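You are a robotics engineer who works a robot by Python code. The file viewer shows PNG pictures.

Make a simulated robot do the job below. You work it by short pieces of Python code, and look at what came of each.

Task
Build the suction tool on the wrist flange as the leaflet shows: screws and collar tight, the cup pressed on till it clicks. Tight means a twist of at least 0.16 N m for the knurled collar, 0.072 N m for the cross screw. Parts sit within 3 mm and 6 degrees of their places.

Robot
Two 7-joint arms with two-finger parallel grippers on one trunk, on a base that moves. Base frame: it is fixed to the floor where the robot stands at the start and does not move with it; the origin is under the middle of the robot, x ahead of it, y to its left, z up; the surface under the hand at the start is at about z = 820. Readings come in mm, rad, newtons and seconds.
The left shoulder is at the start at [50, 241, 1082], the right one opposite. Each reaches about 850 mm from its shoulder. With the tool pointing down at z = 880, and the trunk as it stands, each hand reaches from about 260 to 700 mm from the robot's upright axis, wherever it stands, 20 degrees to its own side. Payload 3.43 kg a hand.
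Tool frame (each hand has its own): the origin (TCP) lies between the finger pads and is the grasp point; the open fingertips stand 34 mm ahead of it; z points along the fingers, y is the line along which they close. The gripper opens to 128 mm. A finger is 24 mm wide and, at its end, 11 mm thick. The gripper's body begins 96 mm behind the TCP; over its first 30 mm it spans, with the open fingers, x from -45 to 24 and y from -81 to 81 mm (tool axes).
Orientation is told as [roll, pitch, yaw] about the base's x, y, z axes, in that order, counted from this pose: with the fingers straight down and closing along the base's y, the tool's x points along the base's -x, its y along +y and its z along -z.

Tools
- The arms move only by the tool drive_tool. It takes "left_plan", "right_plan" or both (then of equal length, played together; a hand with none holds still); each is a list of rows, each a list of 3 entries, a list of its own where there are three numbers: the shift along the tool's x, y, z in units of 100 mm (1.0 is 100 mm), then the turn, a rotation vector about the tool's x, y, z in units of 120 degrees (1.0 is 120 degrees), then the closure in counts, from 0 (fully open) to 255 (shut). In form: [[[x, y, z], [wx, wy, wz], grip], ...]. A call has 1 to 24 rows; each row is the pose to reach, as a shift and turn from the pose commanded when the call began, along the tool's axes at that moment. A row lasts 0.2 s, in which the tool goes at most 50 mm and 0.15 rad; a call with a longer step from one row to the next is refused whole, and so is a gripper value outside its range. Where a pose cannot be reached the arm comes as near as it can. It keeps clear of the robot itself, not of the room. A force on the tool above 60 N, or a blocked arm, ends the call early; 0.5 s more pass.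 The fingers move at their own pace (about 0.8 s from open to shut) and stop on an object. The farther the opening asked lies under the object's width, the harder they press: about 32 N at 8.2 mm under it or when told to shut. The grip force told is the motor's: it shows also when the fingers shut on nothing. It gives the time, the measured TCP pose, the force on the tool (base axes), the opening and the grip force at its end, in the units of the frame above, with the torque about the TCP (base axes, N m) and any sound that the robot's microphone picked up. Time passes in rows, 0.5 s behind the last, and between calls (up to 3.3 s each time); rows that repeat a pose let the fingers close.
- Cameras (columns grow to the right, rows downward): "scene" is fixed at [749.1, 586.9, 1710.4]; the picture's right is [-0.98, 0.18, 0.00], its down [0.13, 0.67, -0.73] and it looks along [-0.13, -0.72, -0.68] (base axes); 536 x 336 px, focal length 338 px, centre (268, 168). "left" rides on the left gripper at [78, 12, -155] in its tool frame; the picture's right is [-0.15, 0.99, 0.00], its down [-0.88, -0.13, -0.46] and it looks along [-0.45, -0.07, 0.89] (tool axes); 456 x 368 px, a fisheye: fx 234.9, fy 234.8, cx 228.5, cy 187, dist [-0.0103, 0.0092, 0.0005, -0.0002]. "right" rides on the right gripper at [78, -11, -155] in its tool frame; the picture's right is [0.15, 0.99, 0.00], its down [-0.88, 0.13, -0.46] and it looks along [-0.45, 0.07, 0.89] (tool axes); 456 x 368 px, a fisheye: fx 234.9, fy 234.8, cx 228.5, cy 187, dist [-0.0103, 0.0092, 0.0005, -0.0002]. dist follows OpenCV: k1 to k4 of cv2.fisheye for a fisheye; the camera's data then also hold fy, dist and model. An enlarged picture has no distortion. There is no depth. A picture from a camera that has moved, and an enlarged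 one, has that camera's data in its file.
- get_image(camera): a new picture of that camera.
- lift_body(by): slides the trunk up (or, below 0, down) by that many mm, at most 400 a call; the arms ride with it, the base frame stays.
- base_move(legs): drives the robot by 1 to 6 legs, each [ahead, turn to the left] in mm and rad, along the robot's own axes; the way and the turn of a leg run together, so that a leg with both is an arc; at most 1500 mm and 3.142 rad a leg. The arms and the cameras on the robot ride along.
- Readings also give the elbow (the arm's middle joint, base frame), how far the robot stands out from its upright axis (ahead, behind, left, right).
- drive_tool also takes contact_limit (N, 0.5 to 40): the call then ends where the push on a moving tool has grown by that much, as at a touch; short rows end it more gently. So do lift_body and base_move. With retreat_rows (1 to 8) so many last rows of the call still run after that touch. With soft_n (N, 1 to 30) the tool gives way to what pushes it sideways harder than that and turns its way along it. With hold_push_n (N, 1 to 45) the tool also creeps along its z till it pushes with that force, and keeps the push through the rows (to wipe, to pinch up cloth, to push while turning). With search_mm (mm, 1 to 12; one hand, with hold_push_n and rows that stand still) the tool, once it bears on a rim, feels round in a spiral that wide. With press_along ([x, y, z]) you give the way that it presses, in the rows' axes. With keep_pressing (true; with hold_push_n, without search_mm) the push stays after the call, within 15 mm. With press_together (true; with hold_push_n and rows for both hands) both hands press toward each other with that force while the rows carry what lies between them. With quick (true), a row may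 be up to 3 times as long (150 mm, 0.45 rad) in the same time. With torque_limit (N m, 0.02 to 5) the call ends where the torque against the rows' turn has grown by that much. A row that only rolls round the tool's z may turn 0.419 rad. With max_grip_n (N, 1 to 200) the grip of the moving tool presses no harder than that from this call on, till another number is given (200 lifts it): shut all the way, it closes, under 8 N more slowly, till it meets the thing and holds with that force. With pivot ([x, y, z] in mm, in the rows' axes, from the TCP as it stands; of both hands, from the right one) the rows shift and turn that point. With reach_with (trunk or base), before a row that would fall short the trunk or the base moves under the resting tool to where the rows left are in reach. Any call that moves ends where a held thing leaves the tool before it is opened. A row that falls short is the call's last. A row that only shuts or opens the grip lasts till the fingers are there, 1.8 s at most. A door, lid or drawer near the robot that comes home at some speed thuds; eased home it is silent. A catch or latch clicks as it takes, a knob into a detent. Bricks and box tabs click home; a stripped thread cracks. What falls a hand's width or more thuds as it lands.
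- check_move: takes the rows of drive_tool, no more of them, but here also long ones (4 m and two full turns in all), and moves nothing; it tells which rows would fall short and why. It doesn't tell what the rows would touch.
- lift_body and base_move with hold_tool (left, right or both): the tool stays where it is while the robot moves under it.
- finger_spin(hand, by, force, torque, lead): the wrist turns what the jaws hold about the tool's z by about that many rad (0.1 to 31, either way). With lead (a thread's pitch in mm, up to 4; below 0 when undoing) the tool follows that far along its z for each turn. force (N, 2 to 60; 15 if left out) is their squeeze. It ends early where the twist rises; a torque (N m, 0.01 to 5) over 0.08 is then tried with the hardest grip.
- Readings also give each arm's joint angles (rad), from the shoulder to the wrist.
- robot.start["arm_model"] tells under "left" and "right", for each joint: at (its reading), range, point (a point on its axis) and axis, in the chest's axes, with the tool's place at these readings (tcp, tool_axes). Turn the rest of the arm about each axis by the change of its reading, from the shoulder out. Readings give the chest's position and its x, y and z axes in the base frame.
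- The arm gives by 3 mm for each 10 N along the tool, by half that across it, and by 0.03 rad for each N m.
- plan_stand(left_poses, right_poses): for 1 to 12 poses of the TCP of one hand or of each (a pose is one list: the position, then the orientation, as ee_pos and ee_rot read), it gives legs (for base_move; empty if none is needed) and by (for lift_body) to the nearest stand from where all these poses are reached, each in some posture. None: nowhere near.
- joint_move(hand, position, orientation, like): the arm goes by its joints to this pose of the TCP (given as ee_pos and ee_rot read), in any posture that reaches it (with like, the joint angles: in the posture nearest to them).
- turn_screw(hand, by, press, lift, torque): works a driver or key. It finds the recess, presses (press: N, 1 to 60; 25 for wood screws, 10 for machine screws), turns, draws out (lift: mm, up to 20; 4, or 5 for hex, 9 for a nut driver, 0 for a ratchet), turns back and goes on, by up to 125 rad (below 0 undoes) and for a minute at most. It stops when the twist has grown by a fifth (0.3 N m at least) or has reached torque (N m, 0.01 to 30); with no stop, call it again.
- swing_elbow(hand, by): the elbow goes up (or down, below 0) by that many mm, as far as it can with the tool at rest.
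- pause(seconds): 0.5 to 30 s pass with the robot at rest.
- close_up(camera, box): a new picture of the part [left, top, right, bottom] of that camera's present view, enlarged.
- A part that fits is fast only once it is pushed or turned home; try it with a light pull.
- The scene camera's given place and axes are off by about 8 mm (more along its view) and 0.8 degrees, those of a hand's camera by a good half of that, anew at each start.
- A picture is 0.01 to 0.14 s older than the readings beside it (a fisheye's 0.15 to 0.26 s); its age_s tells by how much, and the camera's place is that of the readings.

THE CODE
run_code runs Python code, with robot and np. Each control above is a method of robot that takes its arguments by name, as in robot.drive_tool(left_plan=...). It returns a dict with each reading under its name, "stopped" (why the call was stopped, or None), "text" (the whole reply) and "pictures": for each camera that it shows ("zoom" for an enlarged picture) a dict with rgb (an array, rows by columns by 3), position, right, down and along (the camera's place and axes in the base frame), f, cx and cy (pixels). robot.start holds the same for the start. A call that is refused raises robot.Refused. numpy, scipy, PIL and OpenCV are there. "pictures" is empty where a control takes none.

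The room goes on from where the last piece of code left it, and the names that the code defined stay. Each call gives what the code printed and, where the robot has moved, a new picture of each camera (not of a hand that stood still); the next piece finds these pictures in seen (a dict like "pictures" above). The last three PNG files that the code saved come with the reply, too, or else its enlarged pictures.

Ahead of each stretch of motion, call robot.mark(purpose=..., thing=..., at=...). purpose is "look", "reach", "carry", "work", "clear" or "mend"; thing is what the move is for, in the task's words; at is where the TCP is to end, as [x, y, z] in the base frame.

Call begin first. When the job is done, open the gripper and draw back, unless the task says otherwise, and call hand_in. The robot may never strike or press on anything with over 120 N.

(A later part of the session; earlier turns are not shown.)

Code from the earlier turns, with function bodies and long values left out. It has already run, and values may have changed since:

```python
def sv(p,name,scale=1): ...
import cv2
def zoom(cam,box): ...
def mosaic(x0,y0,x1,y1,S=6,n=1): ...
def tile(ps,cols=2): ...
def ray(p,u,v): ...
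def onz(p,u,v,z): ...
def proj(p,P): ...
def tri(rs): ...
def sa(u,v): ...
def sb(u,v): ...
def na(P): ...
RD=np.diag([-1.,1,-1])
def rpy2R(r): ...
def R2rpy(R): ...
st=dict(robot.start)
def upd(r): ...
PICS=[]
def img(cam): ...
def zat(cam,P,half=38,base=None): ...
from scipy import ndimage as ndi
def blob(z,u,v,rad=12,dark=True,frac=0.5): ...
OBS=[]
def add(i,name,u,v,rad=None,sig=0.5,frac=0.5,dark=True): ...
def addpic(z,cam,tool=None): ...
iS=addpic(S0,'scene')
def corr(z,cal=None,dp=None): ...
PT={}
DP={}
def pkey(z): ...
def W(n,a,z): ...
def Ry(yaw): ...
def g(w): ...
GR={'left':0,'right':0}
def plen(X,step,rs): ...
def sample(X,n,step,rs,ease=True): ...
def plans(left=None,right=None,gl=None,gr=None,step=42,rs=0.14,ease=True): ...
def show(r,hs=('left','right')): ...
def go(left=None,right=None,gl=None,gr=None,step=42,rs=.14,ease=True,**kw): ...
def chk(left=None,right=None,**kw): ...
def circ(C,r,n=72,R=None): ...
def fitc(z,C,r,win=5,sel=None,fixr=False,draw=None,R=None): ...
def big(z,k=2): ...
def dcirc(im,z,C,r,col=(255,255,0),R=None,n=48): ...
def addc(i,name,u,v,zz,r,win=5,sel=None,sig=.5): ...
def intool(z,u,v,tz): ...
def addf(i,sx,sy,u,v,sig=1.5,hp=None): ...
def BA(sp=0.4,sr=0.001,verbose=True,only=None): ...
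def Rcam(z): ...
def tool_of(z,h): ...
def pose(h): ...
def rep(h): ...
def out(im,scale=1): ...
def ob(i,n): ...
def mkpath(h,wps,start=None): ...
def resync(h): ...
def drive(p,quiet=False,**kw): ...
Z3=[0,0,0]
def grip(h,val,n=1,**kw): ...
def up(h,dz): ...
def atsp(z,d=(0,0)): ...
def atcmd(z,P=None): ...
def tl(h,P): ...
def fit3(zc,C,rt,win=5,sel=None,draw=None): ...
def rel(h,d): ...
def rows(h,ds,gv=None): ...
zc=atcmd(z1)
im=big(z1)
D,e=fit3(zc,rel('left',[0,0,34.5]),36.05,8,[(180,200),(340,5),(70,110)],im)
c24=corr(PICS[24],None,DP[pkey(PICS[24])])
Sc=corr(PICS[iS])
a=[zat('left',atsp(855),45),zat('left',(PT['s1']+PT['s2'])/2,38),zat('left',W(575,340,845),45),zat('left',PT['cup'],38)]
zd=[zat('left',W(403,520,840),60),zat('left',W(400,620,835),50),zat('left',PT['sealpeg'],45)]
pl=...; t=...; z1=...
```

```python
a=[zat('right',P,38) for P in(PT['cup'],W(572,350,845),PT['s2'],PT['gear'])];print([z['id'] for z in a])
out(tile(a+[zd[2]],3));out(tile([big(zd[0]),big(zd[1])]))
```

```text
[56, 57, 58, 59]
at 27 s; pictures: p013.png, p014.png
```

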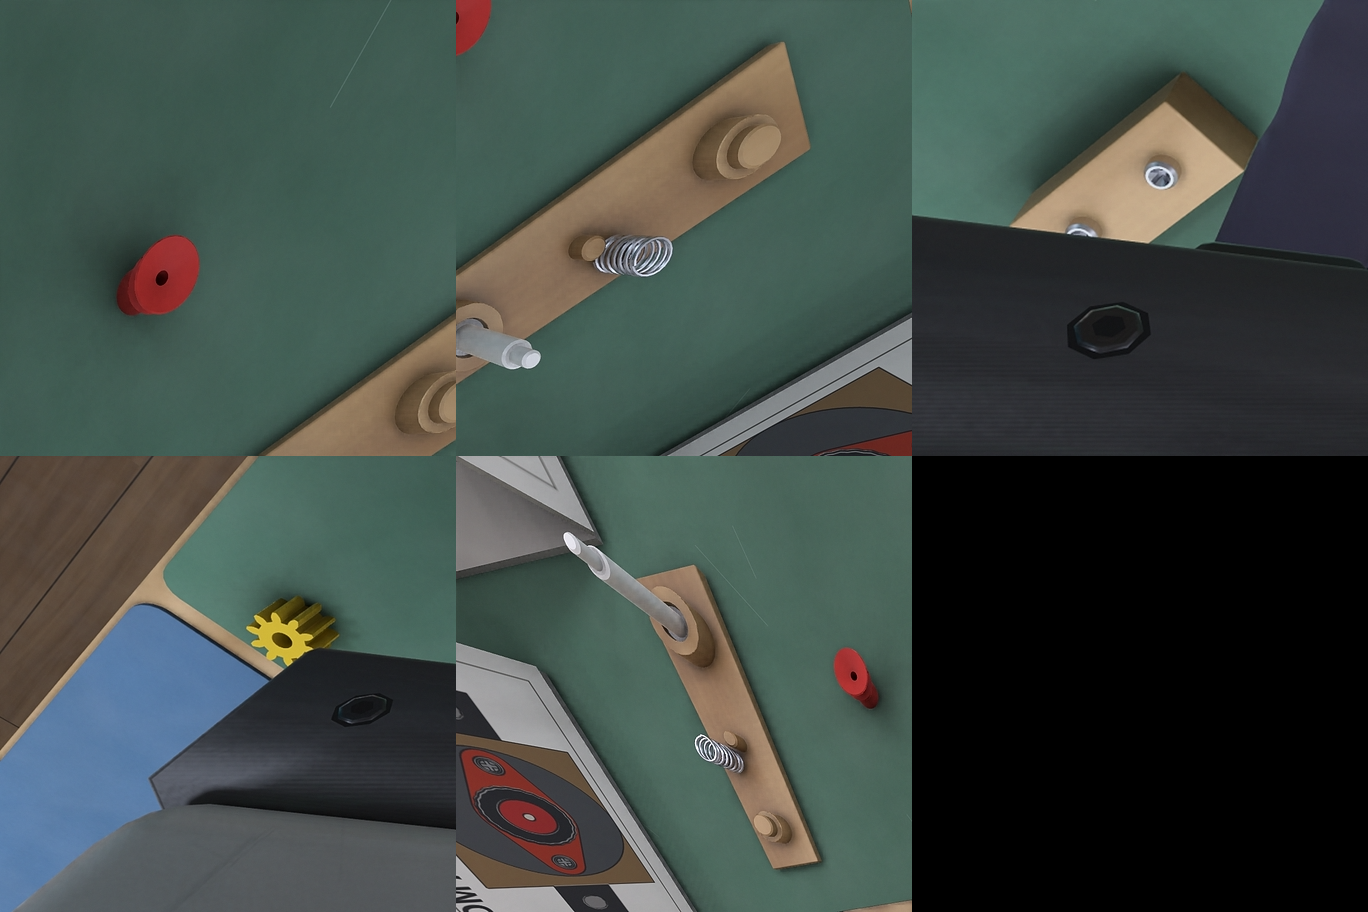

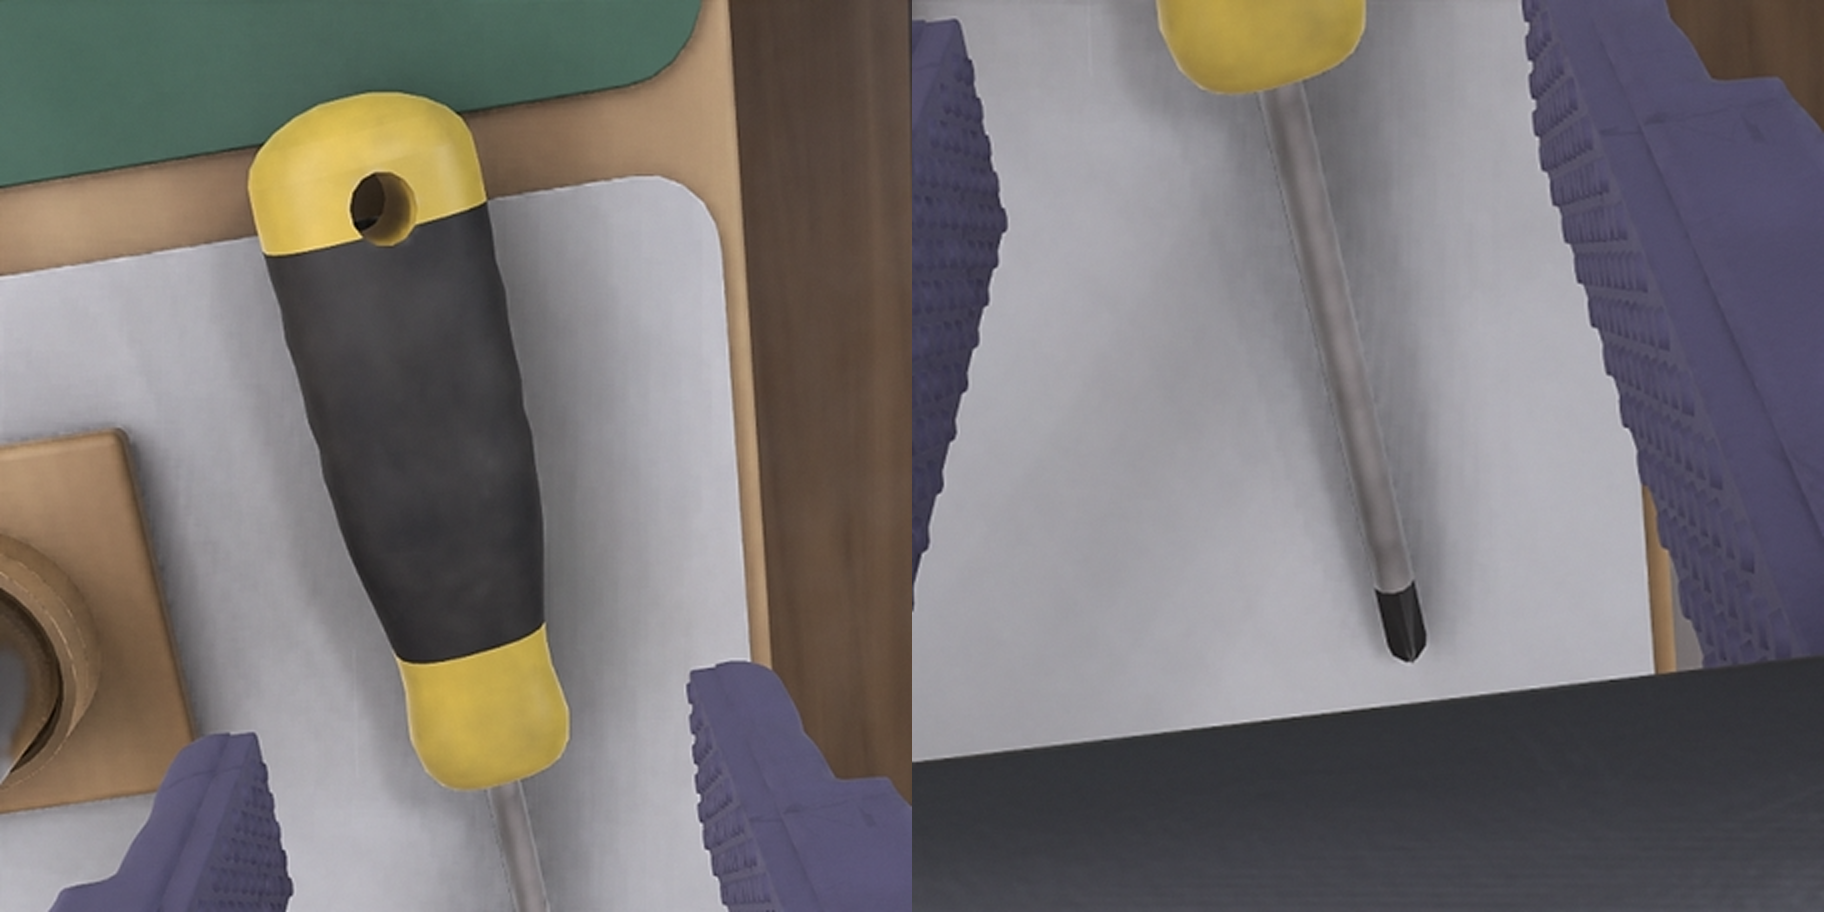

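```python
add(46,'sp',231,234,12);add(46,'h1',112,240);add(46,'h2',351,208);add(46,'t1',16,218,sig=2)
add(47,'s1',670,232);add(47,'s2',779,217);add(48,'pl',120,722);add(48,'peg',194,647);add(48,'sealpeg',348,640);add(49,'cup',625,715,13)
add(48,'spr',236,683);add(57,'spr',654,256);add(53,'spr',704,747);add(21,'spr',1106,373);add(12,'spr',781,484)
add(53,'pl',571,542);add(53,'peg',730,738);add(53,'sealpeg',764,824);add(53,'cup',854,676,8)
add(56,'cup',162,278,13);add(57,'pl',531,359);add(57,'peg',593,248);add(57,'sealpeg',760,147);add(58,'s2',1160,176);add(59,'gear',282,639);add(54,'t2',344,69,sig=2)
addc(54,'disc',218,188,853.7,36,6,[(165,300)])
for i in(0,13,19,9,46):
    u,v=proj(corr(PICS[i]),atsp(853.7));addc(i,'disc',u,v,853.7,36,4,[(180,0)] if i in(9,46) else None)
add(51,'dhole',191.5,104);add(24,'dhole',945,700);OBS.append((iS,'dhole',*sa(511.5,849.5),.25))
add(52,'dtip',(1409-912)/2,661/2);add(24,'dtip',1258,744)
add(52,'dband',(1395-912)/2,590/2);add(24,'dband',1233,741)
add(51,'droot',253,392,sig=4);add(24,'droot',1096,722);OBS.append((iS,'droot',*sa(440,1054),.4))
BA(.9,.001)
c54=corr(PICS[54],None,DP[pkey(PICS[54])]);c55=corr(PICS[55]);im=big(PICS[54]);im2=big(PICS[55])
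def cray(zc,u,v,zz,r,win=3,sel=None,draw=None):
    C,r,e=fitc(zc,onz(zc,u,v,zz),r,win,sel,draw=draw);return ray(zc,*proj(zc,C))
top=tri([cray(c54,217,285,924,7.5,draw=im),cray(c55,271,98,924,7.5,draw=im2)]);ear=tri([cray(c54,295,161,882,2.7,draw=im),cray(c55,237,230,882,2.7,2,draw=im2)])
print('top',top,'ear',ear);d=ear[0]-top[0];print(np.hypot(*d[:2]),np.degrees(np.arctan2(d[1],d[0])))
d=PT['h2']-PT['h1'];print(np.hypot(*d[:2]),np.degrees(np.arctan2(d[1],d[0])))
out(tile([im,im2]))
```

```text
54 disc [ 502.03 -151.95  853.7 ] r 35.97 e 0.49 [220.89 190.64]
0 disc [ 503.38 -153.37  853.7 ] r 36.14 e 0.03 [229.12 219.05]
13 disc [ 503.71 -155.16  853.7 ] r 36.04 e 0.01 [206.45 238.51]
19 disc [ 505.39 -154.15  853.7 ] r 36.00 e 0.00 [243.33 255.48]
9 disc [ 503.74 -154.04  853.7 ] r 36.03 e 0.10 [266.41 179.14]
46 disc [ 501.69 -152.67  853.7 ] r 34.81 e 0.58 [225.09 220.93]
rms 0.9304635479558236 bad [(56, 'cup', array([ 3., -0.])), (46, 'disc', array([10.9,  4.5]))]
finger [11.7   0.95 34.12] [-0.3 -0.1  0.7 -0.2  0.2  0.  -1.1 -0.3  0.8  0.2 -0.8  0.   0.8  0.1
  0.3 -1.1  0.2 -0.8]
scene [-0.66 -2.13  3.03] [8.12 4.84 8.14] sd [2.59 2.71 2.18] [2.42 2.23 2.14]
left [-0.88  4.2  -8.41] [7.9  4.84 0.15] sd [0.37 0.49 1.04] [1.66 1.53 1.35]
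right [ 1.13  3.94 -3.87] [-4.9  -0.07 -2.92] sd [0.44 0.5  1.14] [1.63 1.73 1.39]
bush [ 257.66 -474.76  834.1 ] [ 483.54 -240.93] [0.86 1.15 1.75]
collar [ 333.89 -477.89  832.29] [ 547.77 -199.74] [0.75 1.15 1.71]
cup [584.42   4.97 837.3 ] [475.79 339.53] [0.51 0.44 1.09]
dband [692.92 297.89 844.49] [396.51 641.7 ] [3.74 4.52 8.12]
dhole [606.66 158.64 851.48] [405.79 478.15] [0.65 0.58 1.57]
disc [ 503.53 -154.03  853.36] [500.81 162.88] [0.47 0.46 1.09]
droot [656.11 234.57 836.75] [402.71 568.72] [0.91 0.8  1.75]
dtip [704.87 315.46 833.65] [396.21 662.96] [3.85 4.7  7.95]
e1 [ 499.61 -654.14  823.26] [ 784.65 -248.96] [0.88 0.89 2.05]
gear [ 271.21 -322.49  832.51] [ 407.23 -108.45] [0.69 0.72 1.39]
h1 [ 487.93 -176.11  853.55] [500.7  135.84] [0.47 0.48 1.08]
h2 [ 519.37 -132.07  853.7 ] [501.17 189.96] [0.46 0.45 1.07]
hous [ 505.66 -680.79  866.23] [ 804.9  -267.32] [0.91 0.99 2.03]
peg [670.98 -40.23 832.77] [572.63 352.19] [0.56 0.5  1.14]
pl [641.93 -80.7  875.63] [572.06 302.38] [0.51 0.49 1.08]
s1 [ 409.32 -303.52  838.82] [509.45 -13.63] [0.54 0.6  1.17]
s2 [ 427.94 -277.45  838.94] [509.74  18.41] [0.52 0.58 1.15]
seal [700.11   0.59 838.22] [573.05 402.35] [0.58 0.51 1.14]
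sealpeg [700.21   0.63 840.46] [573.11 402.43] [0.58 0.5  1.14]
sp [ 503.71 -154.08  860.59] [500.98 162.94] [0.46 0.46 1.07]
spr [683.17 -38.8  846.9 ] [581.79 360.36] [0.59 0.52 1.14]
t1 [ 472.3  -198.16  825.82] [500.55 108.81] [0.55 0.57 1.25]
t2 [ 535.07 -110.13  826.37] [501.43 216.93] [0.53 0.53 1.17]
left [ 273.9  136.3 1250.5] [-0.26  0.33 -1.05] [ 0.75 -0.    0.11]
left [ 436.1   30.4 1349.2] [-2.2   0.77  0.32] [-0.17  0.75  0.28]
left [ 445.8  -96.6 1089.9] [ 0.71 -1.93 -1.45] [-0.19 -0.75 -1.08]
left [ 591.6  162.1 1071.9] [-0.87  0.16 -0.55] [ 0.3   0.1  -1.34]
left [ 641.3   56.2 1104.9] [-0.37 -1.48  1.28] [-0.47  0.42  0.94]
left [ 642.2   54.9 1023.3] [ 1.41  0.31 -0.14] [0.12 0.32 0.96]
right [ 328.6 -180.3 1227.3] [ 0.46 -0.23 -1.03] [ 0.42 -0.11 -1.  ]
right [ 406.1 -290.8 1326.1] [-0.12  1.24  0.64] [-0.12 -0.24  0.97]
right [ 424.1 -648.9 1153.5] [-0.37  0.45 -0.04] [ 0.18  0.09 -0.28]
right [ 482.4  -76.4 1082.4] [ 1.32 -0.22  4.27] [0.17 0.43 0.29]
top (array([ 503.05, -153.71,  923.65]), array([0.69, 0.69])) ear (array([ 519.16, -130.89,  880.3 ]), array([0.64, 0.64]))
27.927835431546285 54.77704834305772
54.117210547971766 54.472799970811565
at 27 s; pictures: p015.png
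```

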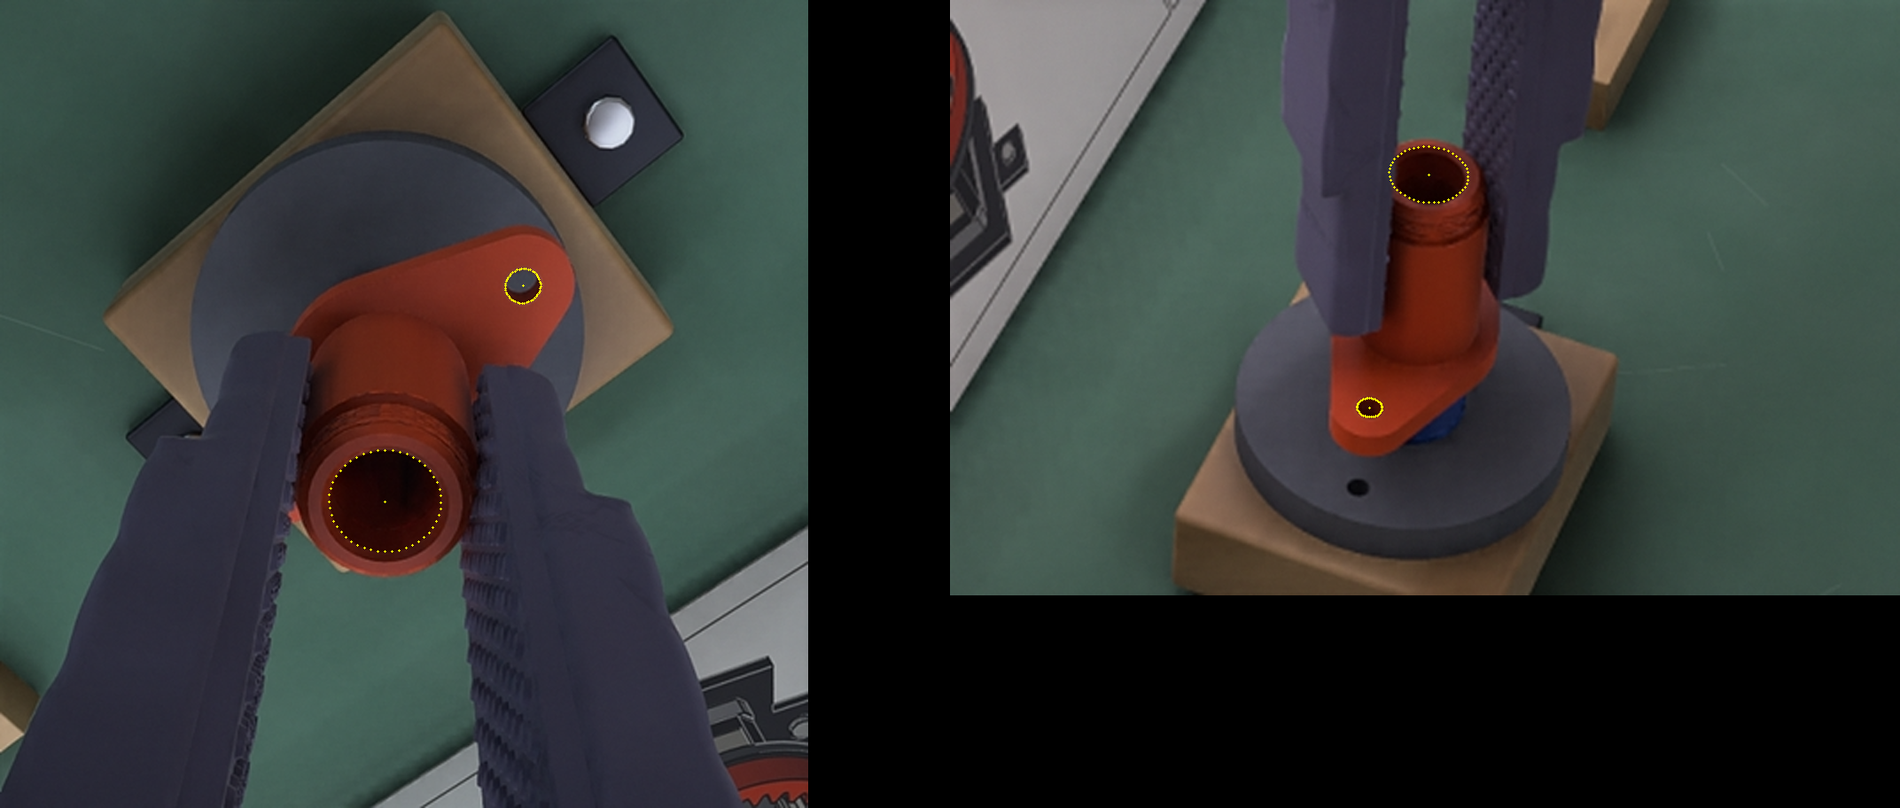

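```python
OBS[:]=[o for o in OBS if not(o[0] in(46,54) and o[1]=='disc')]
addf(55,1,1,487/2,372/2,1.5,54);addf(55,1,-1,620/2,339/2,1.5,54)
addf(54,1,-1,351/2,381/2);addf(54,1,1,547/2,412/2);addf(50,1,-1,215/2,259/2);addf(50,1,1,686/2,327/2)
BA(.9,.001,only=['sp','h1','h2','hous'])
c54=corr(PICS[54],None,DP[pkey(PICS[54])]);c55=corr(PICS[55]);im=big(PICS[54]);im2=big(PICS[55])
dcirc(im,c54,PT['disc'],36.05);dcirc(im2,c55,PT['disc'],36.05)
top=tri([cray(c54,217,285,924,7.5,draw=im),cray(c55,271,100,924,7.4,1.5,draw=im2)]);ear=tri([cray(c54,295,161,882,2.7,draw=im),cray(c55,237,230,882,2.7,2,draw=im2)])
print('top',top,'ear',ear);d=ear[0]-top[0];print(np.hypot(*d[:2]),np.degrees(np.arctan2(d[1],d[0])))
out(tile([im,im2]))
```

```text
rms 0.4700013492531361 bad []
finger [11.76  1.18 34.14] [-0.8  0.   1.  -0.2  0.1 -0.4 -1.2 -0.8  1.3  0.1 -1.3 -0.2  0.9  0.1
  0.5 -0.5  0.2 -0.4 -1.5 -1.6 -0.9 -1.5 -0.4  0.3 -0.3 -0.5  0.1 -0.2
 -0.2  0. ]
scene [-1.88 -5.33  2.55] [5.81 5.79 6.22] sd [2.56 2.67 2.16] [2.41 2.2  2.08]
left [-1.18  4.27 -9.57] [7.78 6.34 0.3 ] sd [0.38 0.49 0.92] [1.63 1.53 1.33]
right [ 1.34  3.61 -5.64] [-8.08 -0.89 -3.2 ] sd [0.4  0.49 0.93] [1.69 1.67 1.36]
sp [ 503.56 -154.05  861.54] [500.84 162.88] [0.45 0.46 0.94]
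h1 [ 487.82 -176.07  854.5 ] [500.59 135.81] [0.46 0.48 0.96]
h2 [ 519.25 -132.    854.72] [501.04 189.94] [0.46 0.46 0.94]
hous [ 505.72 -680.91  867.68] [ 805.03 -267.38] [0.89 0.96 1.92]
left [ 273.9  136.3 1250.5] [-0.16  0.04 -0.85] [ 0.65 -0.1  -0.1 ]
left [ 436.1   30.4 1349.2] [-2.15  0.35  0.39] [-0.46  0.87  0.35]
left [ 445.8  -96.6 1089.9] [ 0.68 -2.28 -1.6 ] [ 0.08 -1.07 -1.09]
left [ 591.6  162.1 1071.9] [-0.8   0.53 -0.25] [ 0.33  0.07 -1.39]
left [ 641.3   56.2 1104.9] [-0.35 -1.67  1.58] [-0.27  0.37  1.07]
left [ 642.2   54.9 1023.3] [1.52 0.2  0.06] [0.   0.48 1.1 ]
right [ 328.6 -180.3 1227.3] [ 0.21 -0.1  -1.81] [ 0.37  0.06 -0.65]
right [ 406.1 -290.8 1326.1] [-0.46  1.49  0.16] [-0.02  0.15  1.49]
right [ 424.1 -648.9 1153.5] [-0.24  0.34  0.08] [ 0.19  0.05 -0.12]
right [ 434.6 -645.4 1028. ] [-0.  0.  0.] [-0. -0.  0.]
right [ 482.4  -76.4 1082.4] [1.83 0.25 3.05] [-0.4   0.32 -0.48]
top (array([ 503.37, -152.15,  925.33]), array([0.64, 0.64])) ear (array([ 519.39, -129.61,  882.76]), array([0.48, 0.48]))
27.649942685409606 54.59002885362772
at 27 s; pictures: p016.png
```

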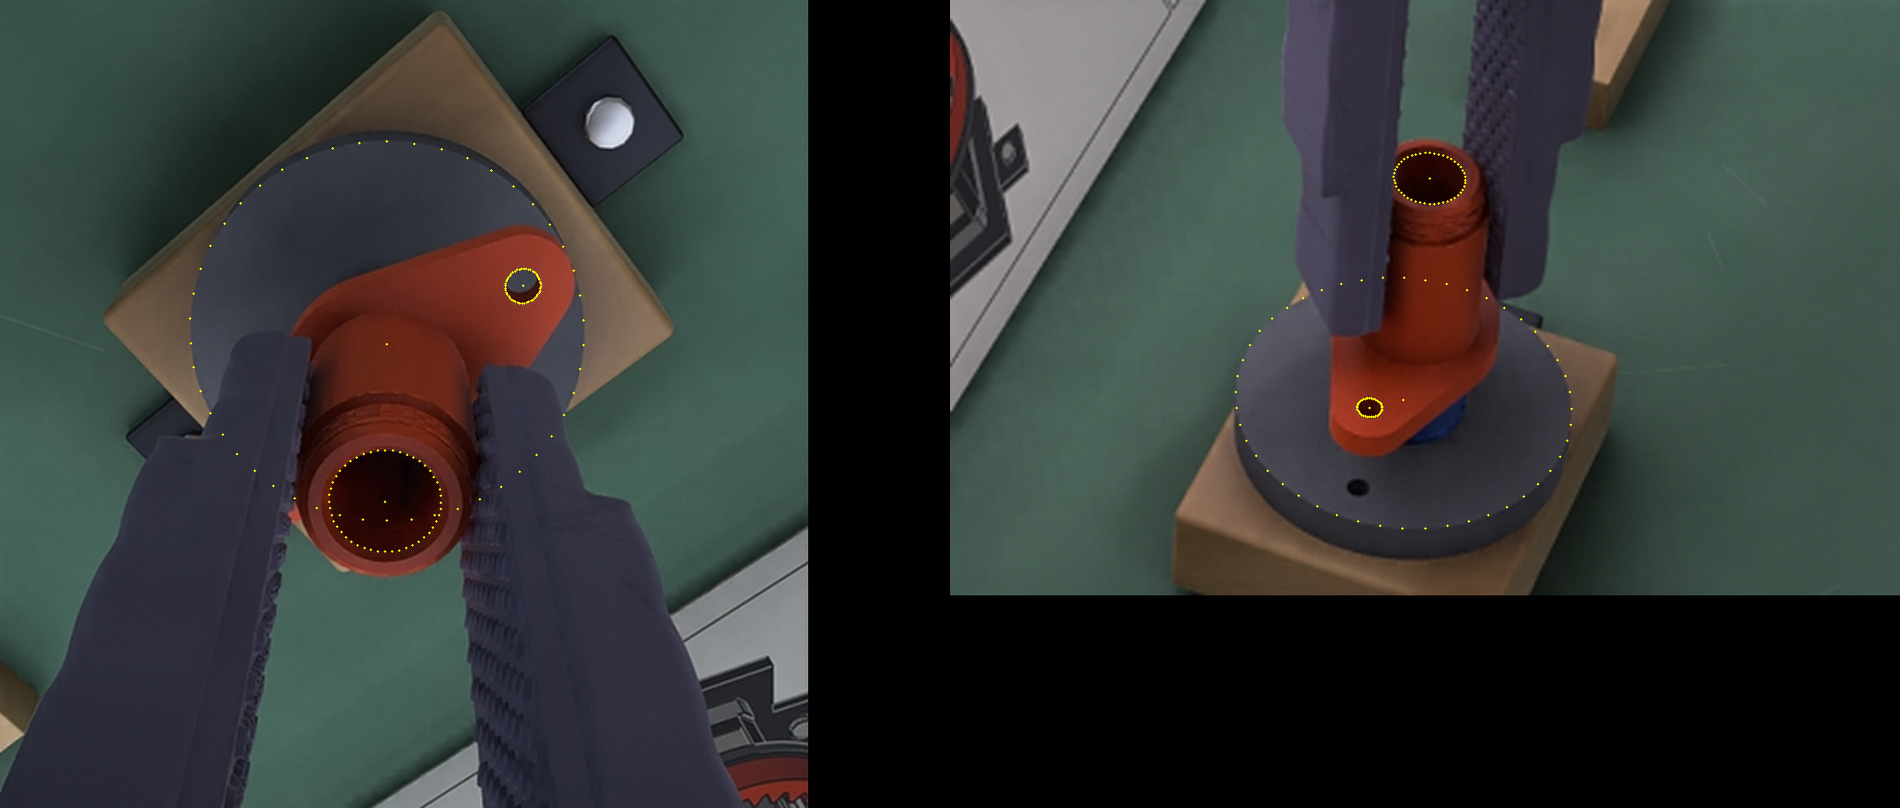

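```python
TP=(np.zeros(3),Ry(0))
def T(z): return atcmd(z,TP)      # picture in a frame at the TCP: X=-x_tool, Y=y_tool, Z=-z_tool
def tt(P): return RD@np.asarray(P,float)
zc=T(PICS[50]);e1=fitc(zc,onz(zc,316,101,-46),2.7,3)[0];e2=fitc(zc,onz(zc,138,238,-46),2.7,3)[0];k=54.1/np.linalg.norm(e1-e2);o=zc['position'];e1=o+(e1-o)*k;e2=o+(e2-o)*k
print('before grip',tt(e1),tt(e2),tt((e1+e2)/2));ze=e1[2]
print('top',tt(fitc(zc,onz(zc,224,248,ze+42.5),7.5,3)[0]))
zc=T(PICS[54]);im=big(PICS[54])
E=tt(fitc(zc,onz(zc,295,161,ze),2.7,3)[0]);Tp=fitc(zc,onz(zc,217,285,ze+42.5),7.5,3);print('ear',E,'top',tt(Tp[0]),Tp[1])
u,v=proj(c54,PT['disc']);D,e=fit3(zc,onz(zc,u,v,-75),36.05,2.5,[(150,310),(0,30)],im);print('disc',tt(D),e)
out(im)
```

```text
before grip [21.98 19.13 44.45] [-18.17 -17.13  44.45] [ 1.9   1.   44.45]
top [1.79 1.03 1.95]
ear [21.7  18.31 44.45] top [1.46 0.01 1.95] 7.485522664170289
disc [-1.04 -0.01 75.9 ] 0.021429730399643708
at 27 s; pictures: p017.png
```

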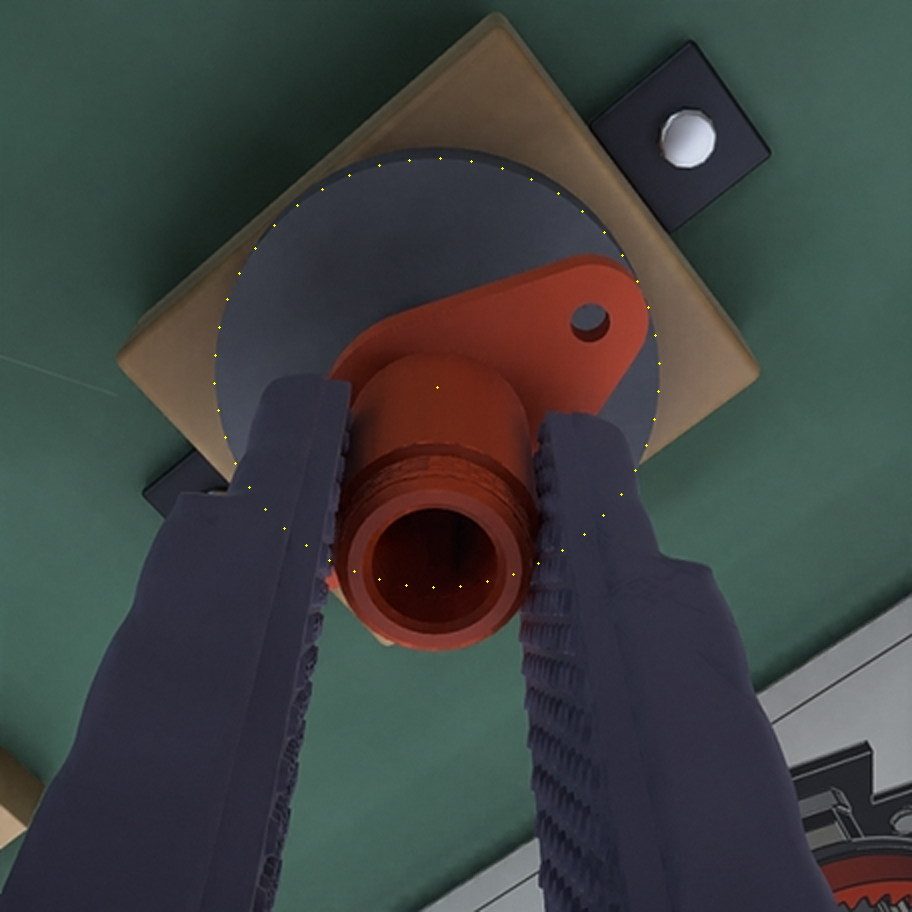

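```python
go(right=[(rel('right',[-2.3,0,16]),None)],step=8)
z1=zat('right',atsp(865),55);z2=zat('scene',atsp(865),25)
zc=T(z1);im=big(z1);D,e=fit3(zc,tt([1.3,0,59.9]),36.05,3.5,[(150,300),(0,30)],im);print('disc',tt(D),e)
E=tt(fitc(zc,tt([21.7,18.3,44.45]),2.7,3,draw=im)[0]);print(E)
zs_=corr(z2);im2=big(z2);zz=PT['h2'][2]+tt(D)[2]-44.45
print('ear from scene',fitc(zs_,[PT['h2'][0],PT['h2'][1],zz],2.7,4,draw=im2),PT['h2'])
out(tile([im,im2]))
```

```text
t 27.8 stopped None
right [ 504.6 -153.9  912.3] rot [-0.003, 0.002, -1.456] F [0.6, 0.6, -0.4] T [-0.01, -0.02, -0.01] w 24.3 gf 25.4 q [1.796, 0.274, -1.922, 1.834, -1.424, 1.239, -0.45] elb [390.9, -416.2, 1241.9]
  | right joints allow a turn about the tool's z of: [3.84, -2.443]
  | robot x, y, heading: [135.6, -31.0, -0.256]
  | chest position: [135.2, -31.0, 1181.8]
  cmd right_plan [ 503.92 -156.4   912.  ] [    0.     0. -1455.]
disc [ 2.38  0.14 55.03] 0.7214904571478314
[21.68 18.3  44.45]
ear from scene (array([ 518.65, -131.88,  865.3 ]), np.float64(2.637427275632927), np.float64(0.024086230883898725)) [ 519.25 -132.    854.72]
at 28 s; pictures: scene, right, p018.png
```

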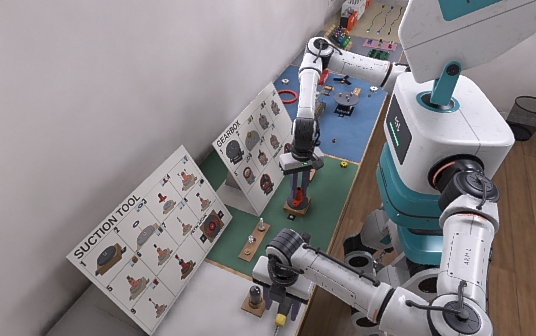

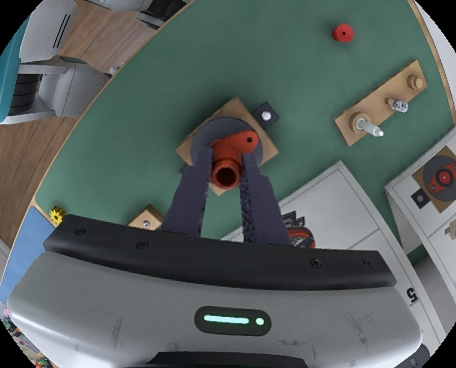

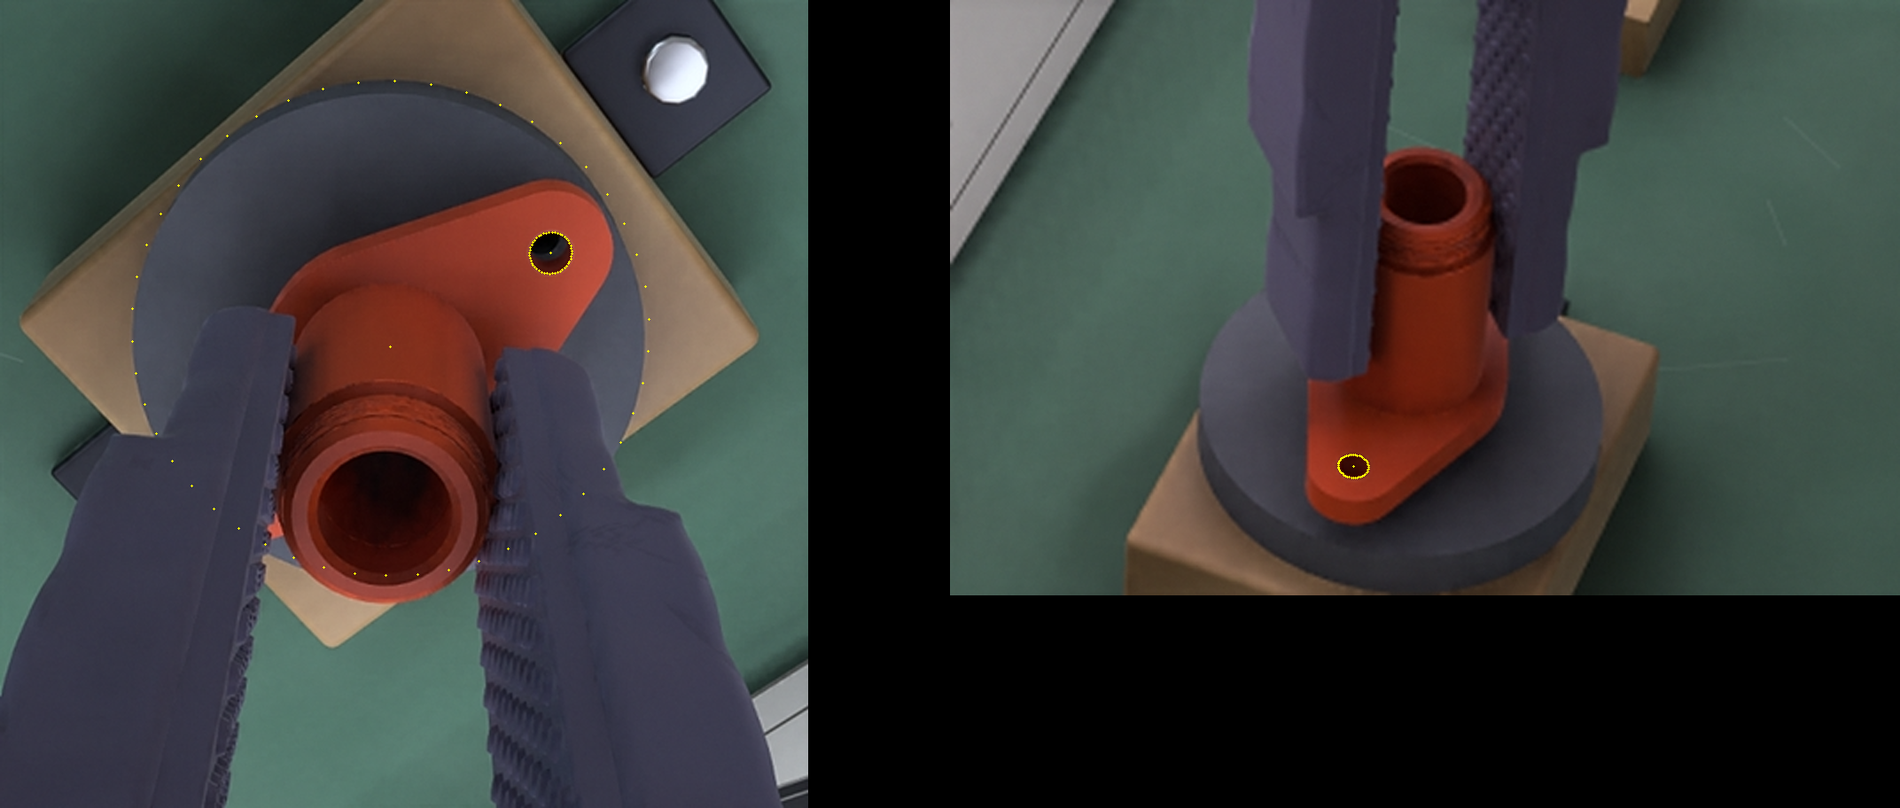

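```python
from scipy.optimize import minimize
def edgefit(zc,model,x0,scale,sigs=(4,2,1),cap=6,draw=None):
    # model(x)-> (P, P+tangent)
    x=np.array(x0,float);scale=np.array(scale,float)
    for sg in sigs:
        im=cv2.GaussianBlur(z_f(zc),(0,0),sg);gx=np.gradient(im,axis=1);gy=np.gradient(im,axis=0)
        def f(y):
            P,Q=model(x+y*scale);p=proj(zc,P);t=proj(zc,Q)-p;t/=np.linalg.norm(t,axis=1)[:,None]
            co=[p[:,1]-.5,p[:,0]-.5]
            g_=np.sqrt(sum((ndi.map_coordinates(gx[...,k],co,order=1)*t[:,1]-ndi.map_coordinates(gy[...,k],co,order=1)*t[:,0])**2 for k in range(3)))*sg
            return -np.mean(np.log1p((g_/cap*3)**2))
        n=len(x);s=minimize(f,np.zeros(n),method='Nelder-Mead',options=dict(initial_simplex=np.r_[np.zeros((1,n)),np.eye(n)*sg/3],xatol=.005,fatol=1e-5,maxiter=1500));x=x+s.x*scale
    if draw is not None:
        k=draw.shape[0]/zc['rgb'].shape[0]
        for u,v in proj(zc,model(x)[0])[::2]: cv2.circle(draw,(int(u*k),int(v*k)),1,(255,255,0),-1)
    return x,-s.fun
def z_f(zc): return zc['rgb'].astype(np.float32)
def arc(C,r,a0,a1,n):
    t=np.linspace(a0,a1,n);return C+r*np.c_[np.cos(t),np.sin(t),0*t],C+r*np.c_[np.cos(t+.01),np.sin(t+.01),0*t]
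def cat(*a): return np.concatenate([x[0] for x in a]),np.concatenate([x[1] for x in a])
DT=8.
def locdisc(zc,C0,draw=None,free=False,span=3.1):
    C0=np.array(C0,float);d=zc['position']-C0;az=np.arctan2(d[1],d[0]);v=d/d[2]
    def C(x): return C0+[x[0],x[1],0]+v*x[2]
    def m(x): return cat(arc(C(x),36.05,az-span,az+span,240),arc(C(x)-[0,0,x[3] if free else DT],36.05,az-.8,az+.8,60))
    x,s=edgefit(zc,m,[0,0,0,DT][:3+free],[.5,.5,2,1][:3+free],draw=draw)
    return (C(x),s,x[3]) if free else (C(x),s)
for i in(0,46,54): print(i,locdisc(corr(PICS[i],None,DP[pkey(PICS[i])]),PT['disc'],free=True))
print(locdisc(corr(PICS[9]),PT['disc'],free=True),PT['disc'])
zc=T(z1);im=big(z1);r_=locdisc(zc,tt([1.3,0,59.9]),im,True);print(tt(r_[0]),r_[1:]);out(im)
```

```text
0 (array([ 503.12, -154.07,  855.64]), np.float64(4.426072624752822), np.float64(9.958650796236679))
46 (array([ 503.55, -153.99,  854.94]), np.float64(3.21313953380534), np.float64(10.211791823003573))
54 (array([ 503.24, -152.46,  854.73]), np.float64(2.3803693720082633), np.float64(1.2748890333188518))
(array([ 502.83, -156.21,  852.05]), np.float64(4.620674581397696), np.float64(9.91620023578524)) [ 503.59 -154.02  854.61]
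[ 1.94 -0.03 56.27] (np.float64(2.5366225013769217), np.float64(0.9975624176176238))
at 28 s; pictures: p019.png
```

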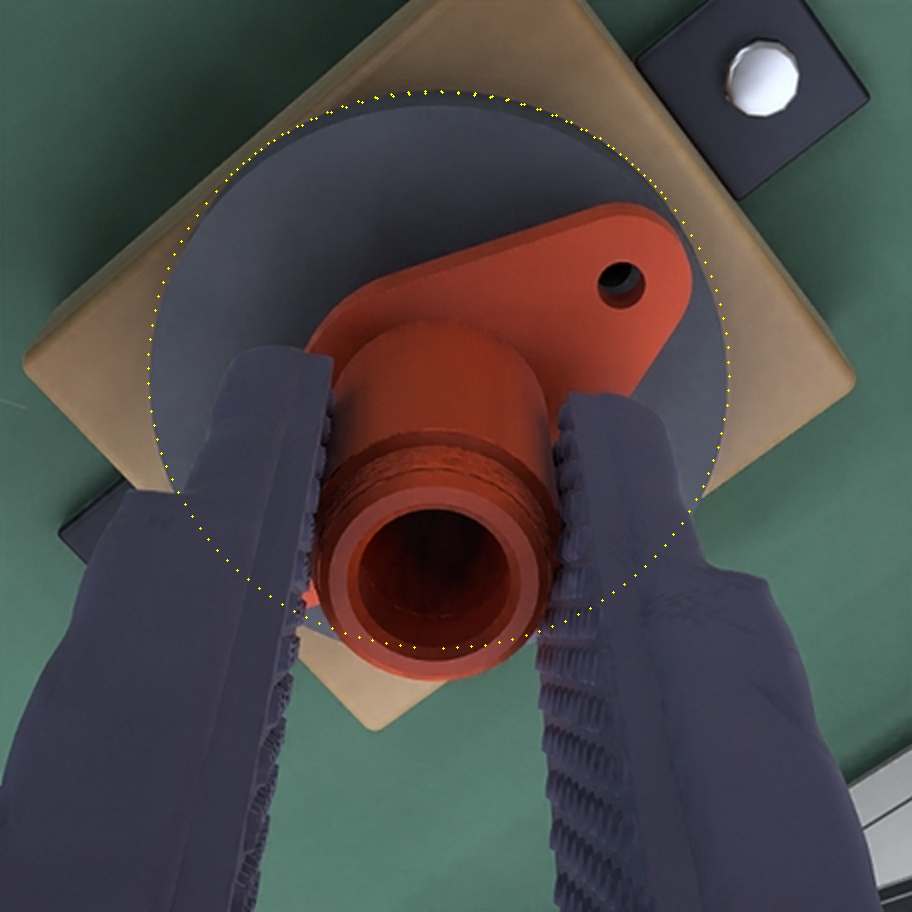

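```python
DT=10.
def locdisc(zc,C0,draw=None,sigs=(4,2,1)):
    C0=np.array(C0,float);d=zc['position']-C0;az=np.arctan2(d[1],d[0]);v=d/d[2];a=np.arccos(36/np.hypot(*d[:2]))
    def C(x): return C0+[x[0],x[1],0]+v*x[2]
    def m(x): return cat(arc(C(x),36.05,az+a,az+2*np.pi-a,200),arc(C(x)-[0,0,DT],36.05,az-a,az+a,100))
    x,s=edgefit(zc,m,[0,0,0],[.5,.5,2],sigs,draw=draw);return C(x),s
print(tt(locdisc(T(PICS[54]),tt([-1,0,75.9]))[0]))
zc=T(z1);im=big(z1);r_=locdisc(zc,tt([1.3,0,59.9]),im);print(tt(r_[0]),r_[1:]);out(im)
```

```text
[-0.95 -0.   75.55]
[ 0.44  0.15 56.28] (np.float64(3.061857497538513),)
at 28 s; pictures: p020.png
```

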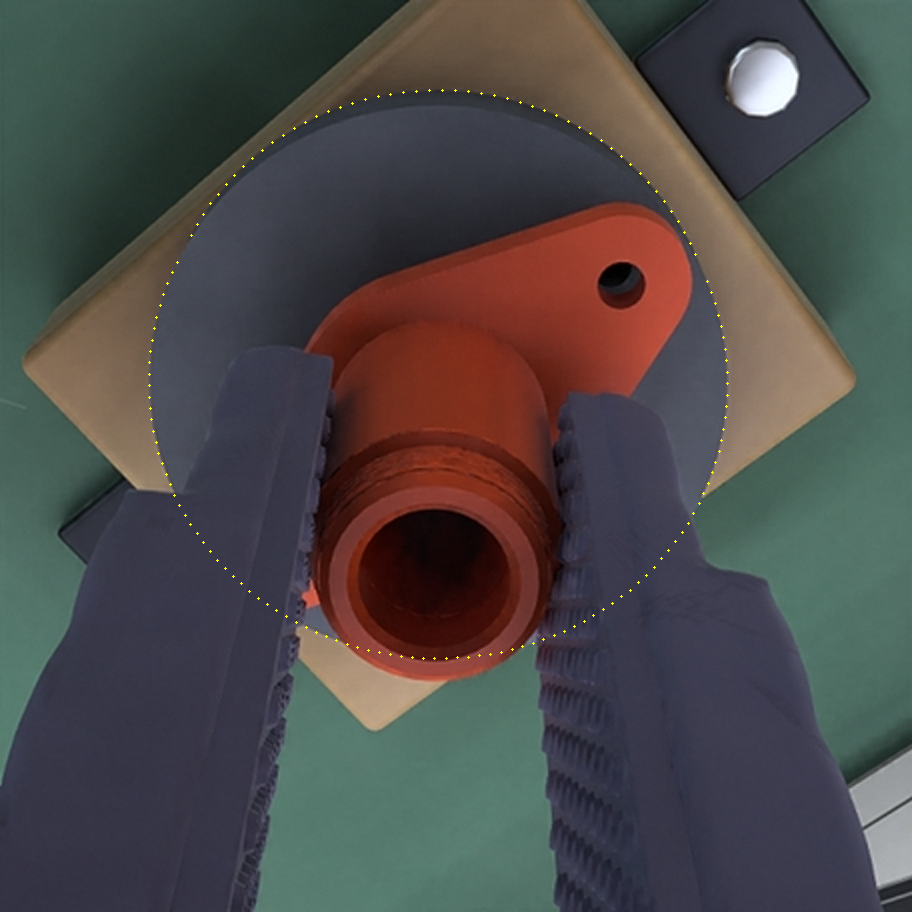

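```python
def sample(X,n,step,rs,ease=True):
    s=np.r_[0,np.cumsum(plen(X,step,rs))];w=np.ones(n)
    if ease and n>=4: w[0]=.5;w[-1]=.46;w=np.r_[w,.04]
    elif ease: w[-1]=.92;w=np.r_[w,.08]
    t=np.cumsum(w)/w.sum()*s[-1]
    return np.array([np.interp(t,s,X[:,k]) for k in range(6)]).T
drive(rows('right',[[-1.1,.05,.5],[-1.1,.05,2],[-1.1,.05,3.5],[-1.1,.05,4.5],[-1.1,.05,5.5],[-1.1,.05,6.3],[-1.1,.05,7],[-1.1,.05,7.6]]),contact_limit=4)
z1=zat('right',atsp(860),55);z2=zat('scene',atsp(865),25);z3=zat('right',PT['h2']+[0,0,7],15)
zc=T(z1);im=big(z1);D,e=locdisc(zc,tt([1.5,0,51]),im);print('disc',tt(D),e)
E=tt(fitc(zc,tt([21.7,18.3,44.45]),2.7,3,draw=im)[0]);print(E)
zs_=corr(z2);im2=big(z2);zz=PT['h2'][2]+tt(D)[2]-44.45
print('ear from scene',fitc(zs_,[PT['h2'][0],PT['h2'][1],zz],2.7,4,draw=im2),PT['h2'])
out(tile([im,im2]));out(z3,1.5)
```

```text
t 29.8 stopped None
right [ 504.4 -155.5  906.2] rot [-0.002, 0.0, -1.456] F [0.4, -0.3, 2.1] T [-0.04, -0.05, -0.02] w 24.3 gf 25.2 q [1.785, 0.276, -1.93, 1.833, -1.44, 1.23, -0.45] elb [392.3, -416.5, 1241.6]
  | right joints allow a turn about the tool's z of: [3.491, -2.443]
  | robot x, y, heading: [135.6, -31.0, -0.256]
  | chest position: [135.0, -31.0, 1181.9]
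  cmd right_plan [ 504.09 -157.49  904.4 ] [    0.     0. -1455.]
disc [ 2.33 -0.2  49.75] 2.916371324978213
[21.7  18.27 44.45]
ear from scene (array([ 519.51, -132.97,  860.03]), np.float64(2.6617496735091124), np.float64(0.008751850133142548)) [ 519.25 -132.    854.72]
at 30 s; pictures: scene, right, p021.png, p022.png
```

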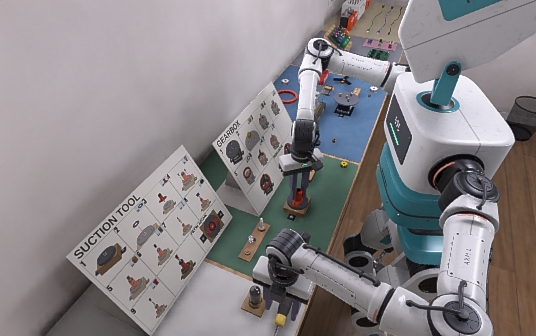

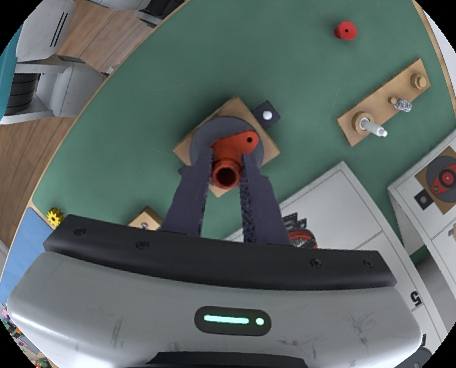

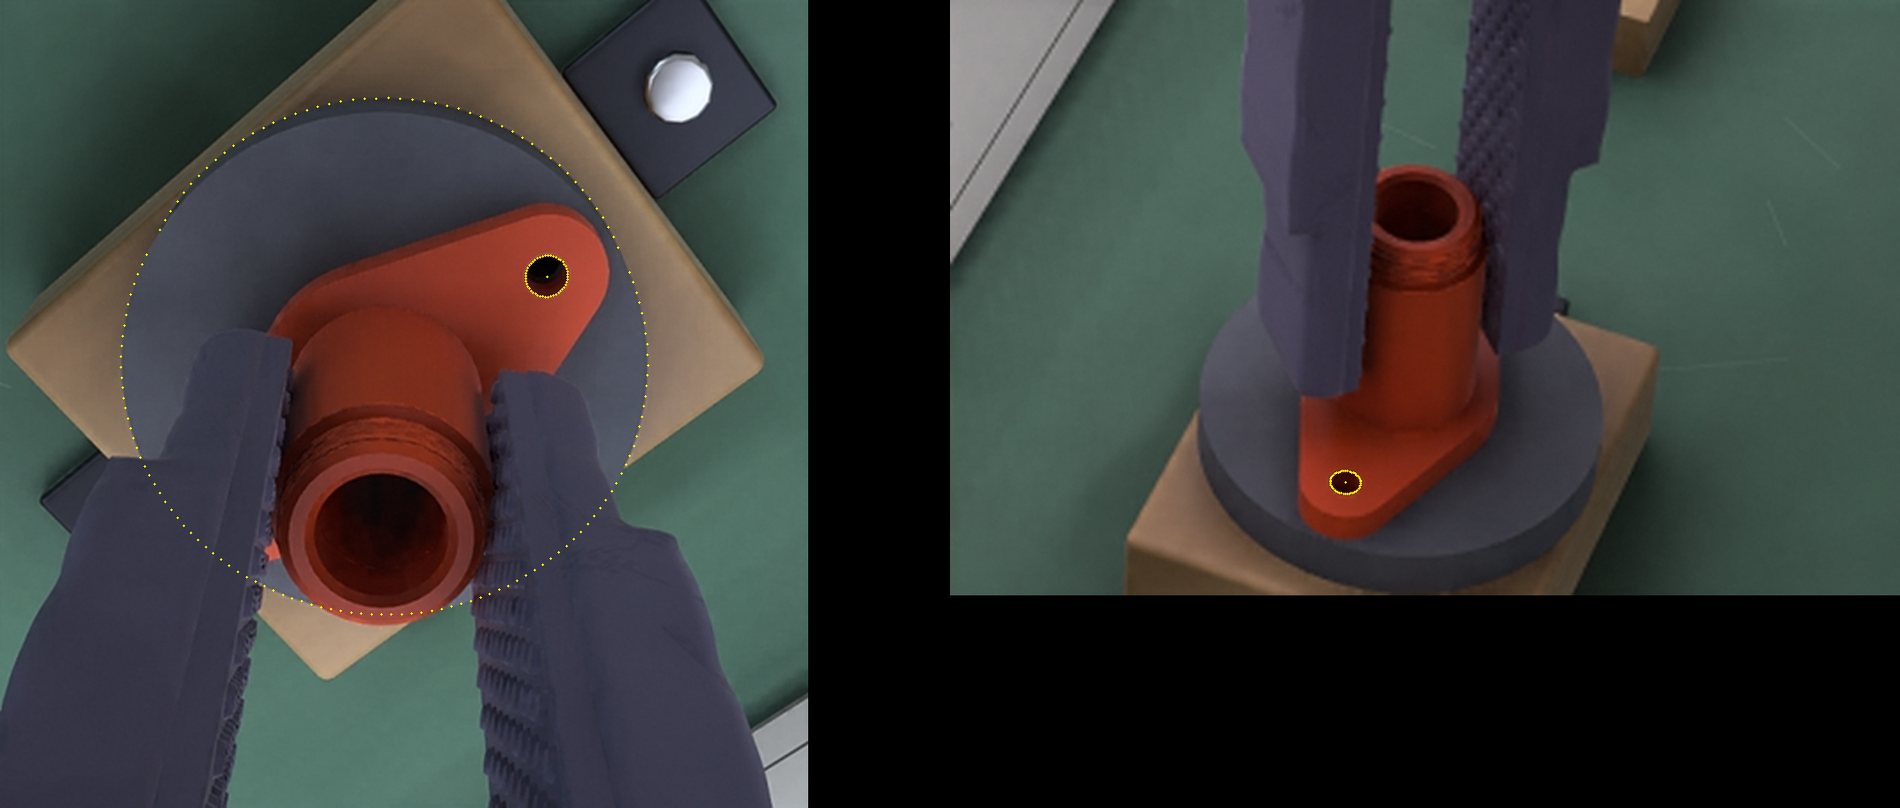

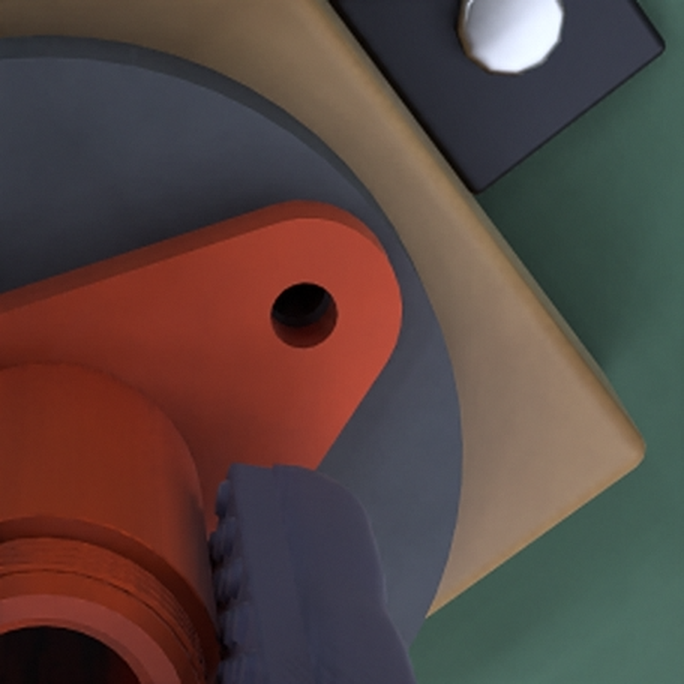

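```python
def enh(im,gam=.5): return (255*(im/255.)**gam).astype(np.uint8)
zc=T(z3);im=enh(big(z3,8),.45)
dcirc(im,zc,tt([21.7,18.27,44.45]),2.7);dcirc(im,zc,tt([21.7,18.27,50.45]),2.7,(0,255,255))
u,v=(proj(zc,tt([21.7,18.27,44.45]))*8).astype(int)
out(im[v-400:v+300,u-350:u+350])
print(fitc(corr(PICS[0],None,DP[pkey(PICS[0])]),PT['h2'],2.3,2))
```

```text
(array([ 519.32, -131.94,  854.72]), np.float64(2.4090612738764148), np.float64(0.0031561464745409225))
at 30 s; pictures: p023.png
```

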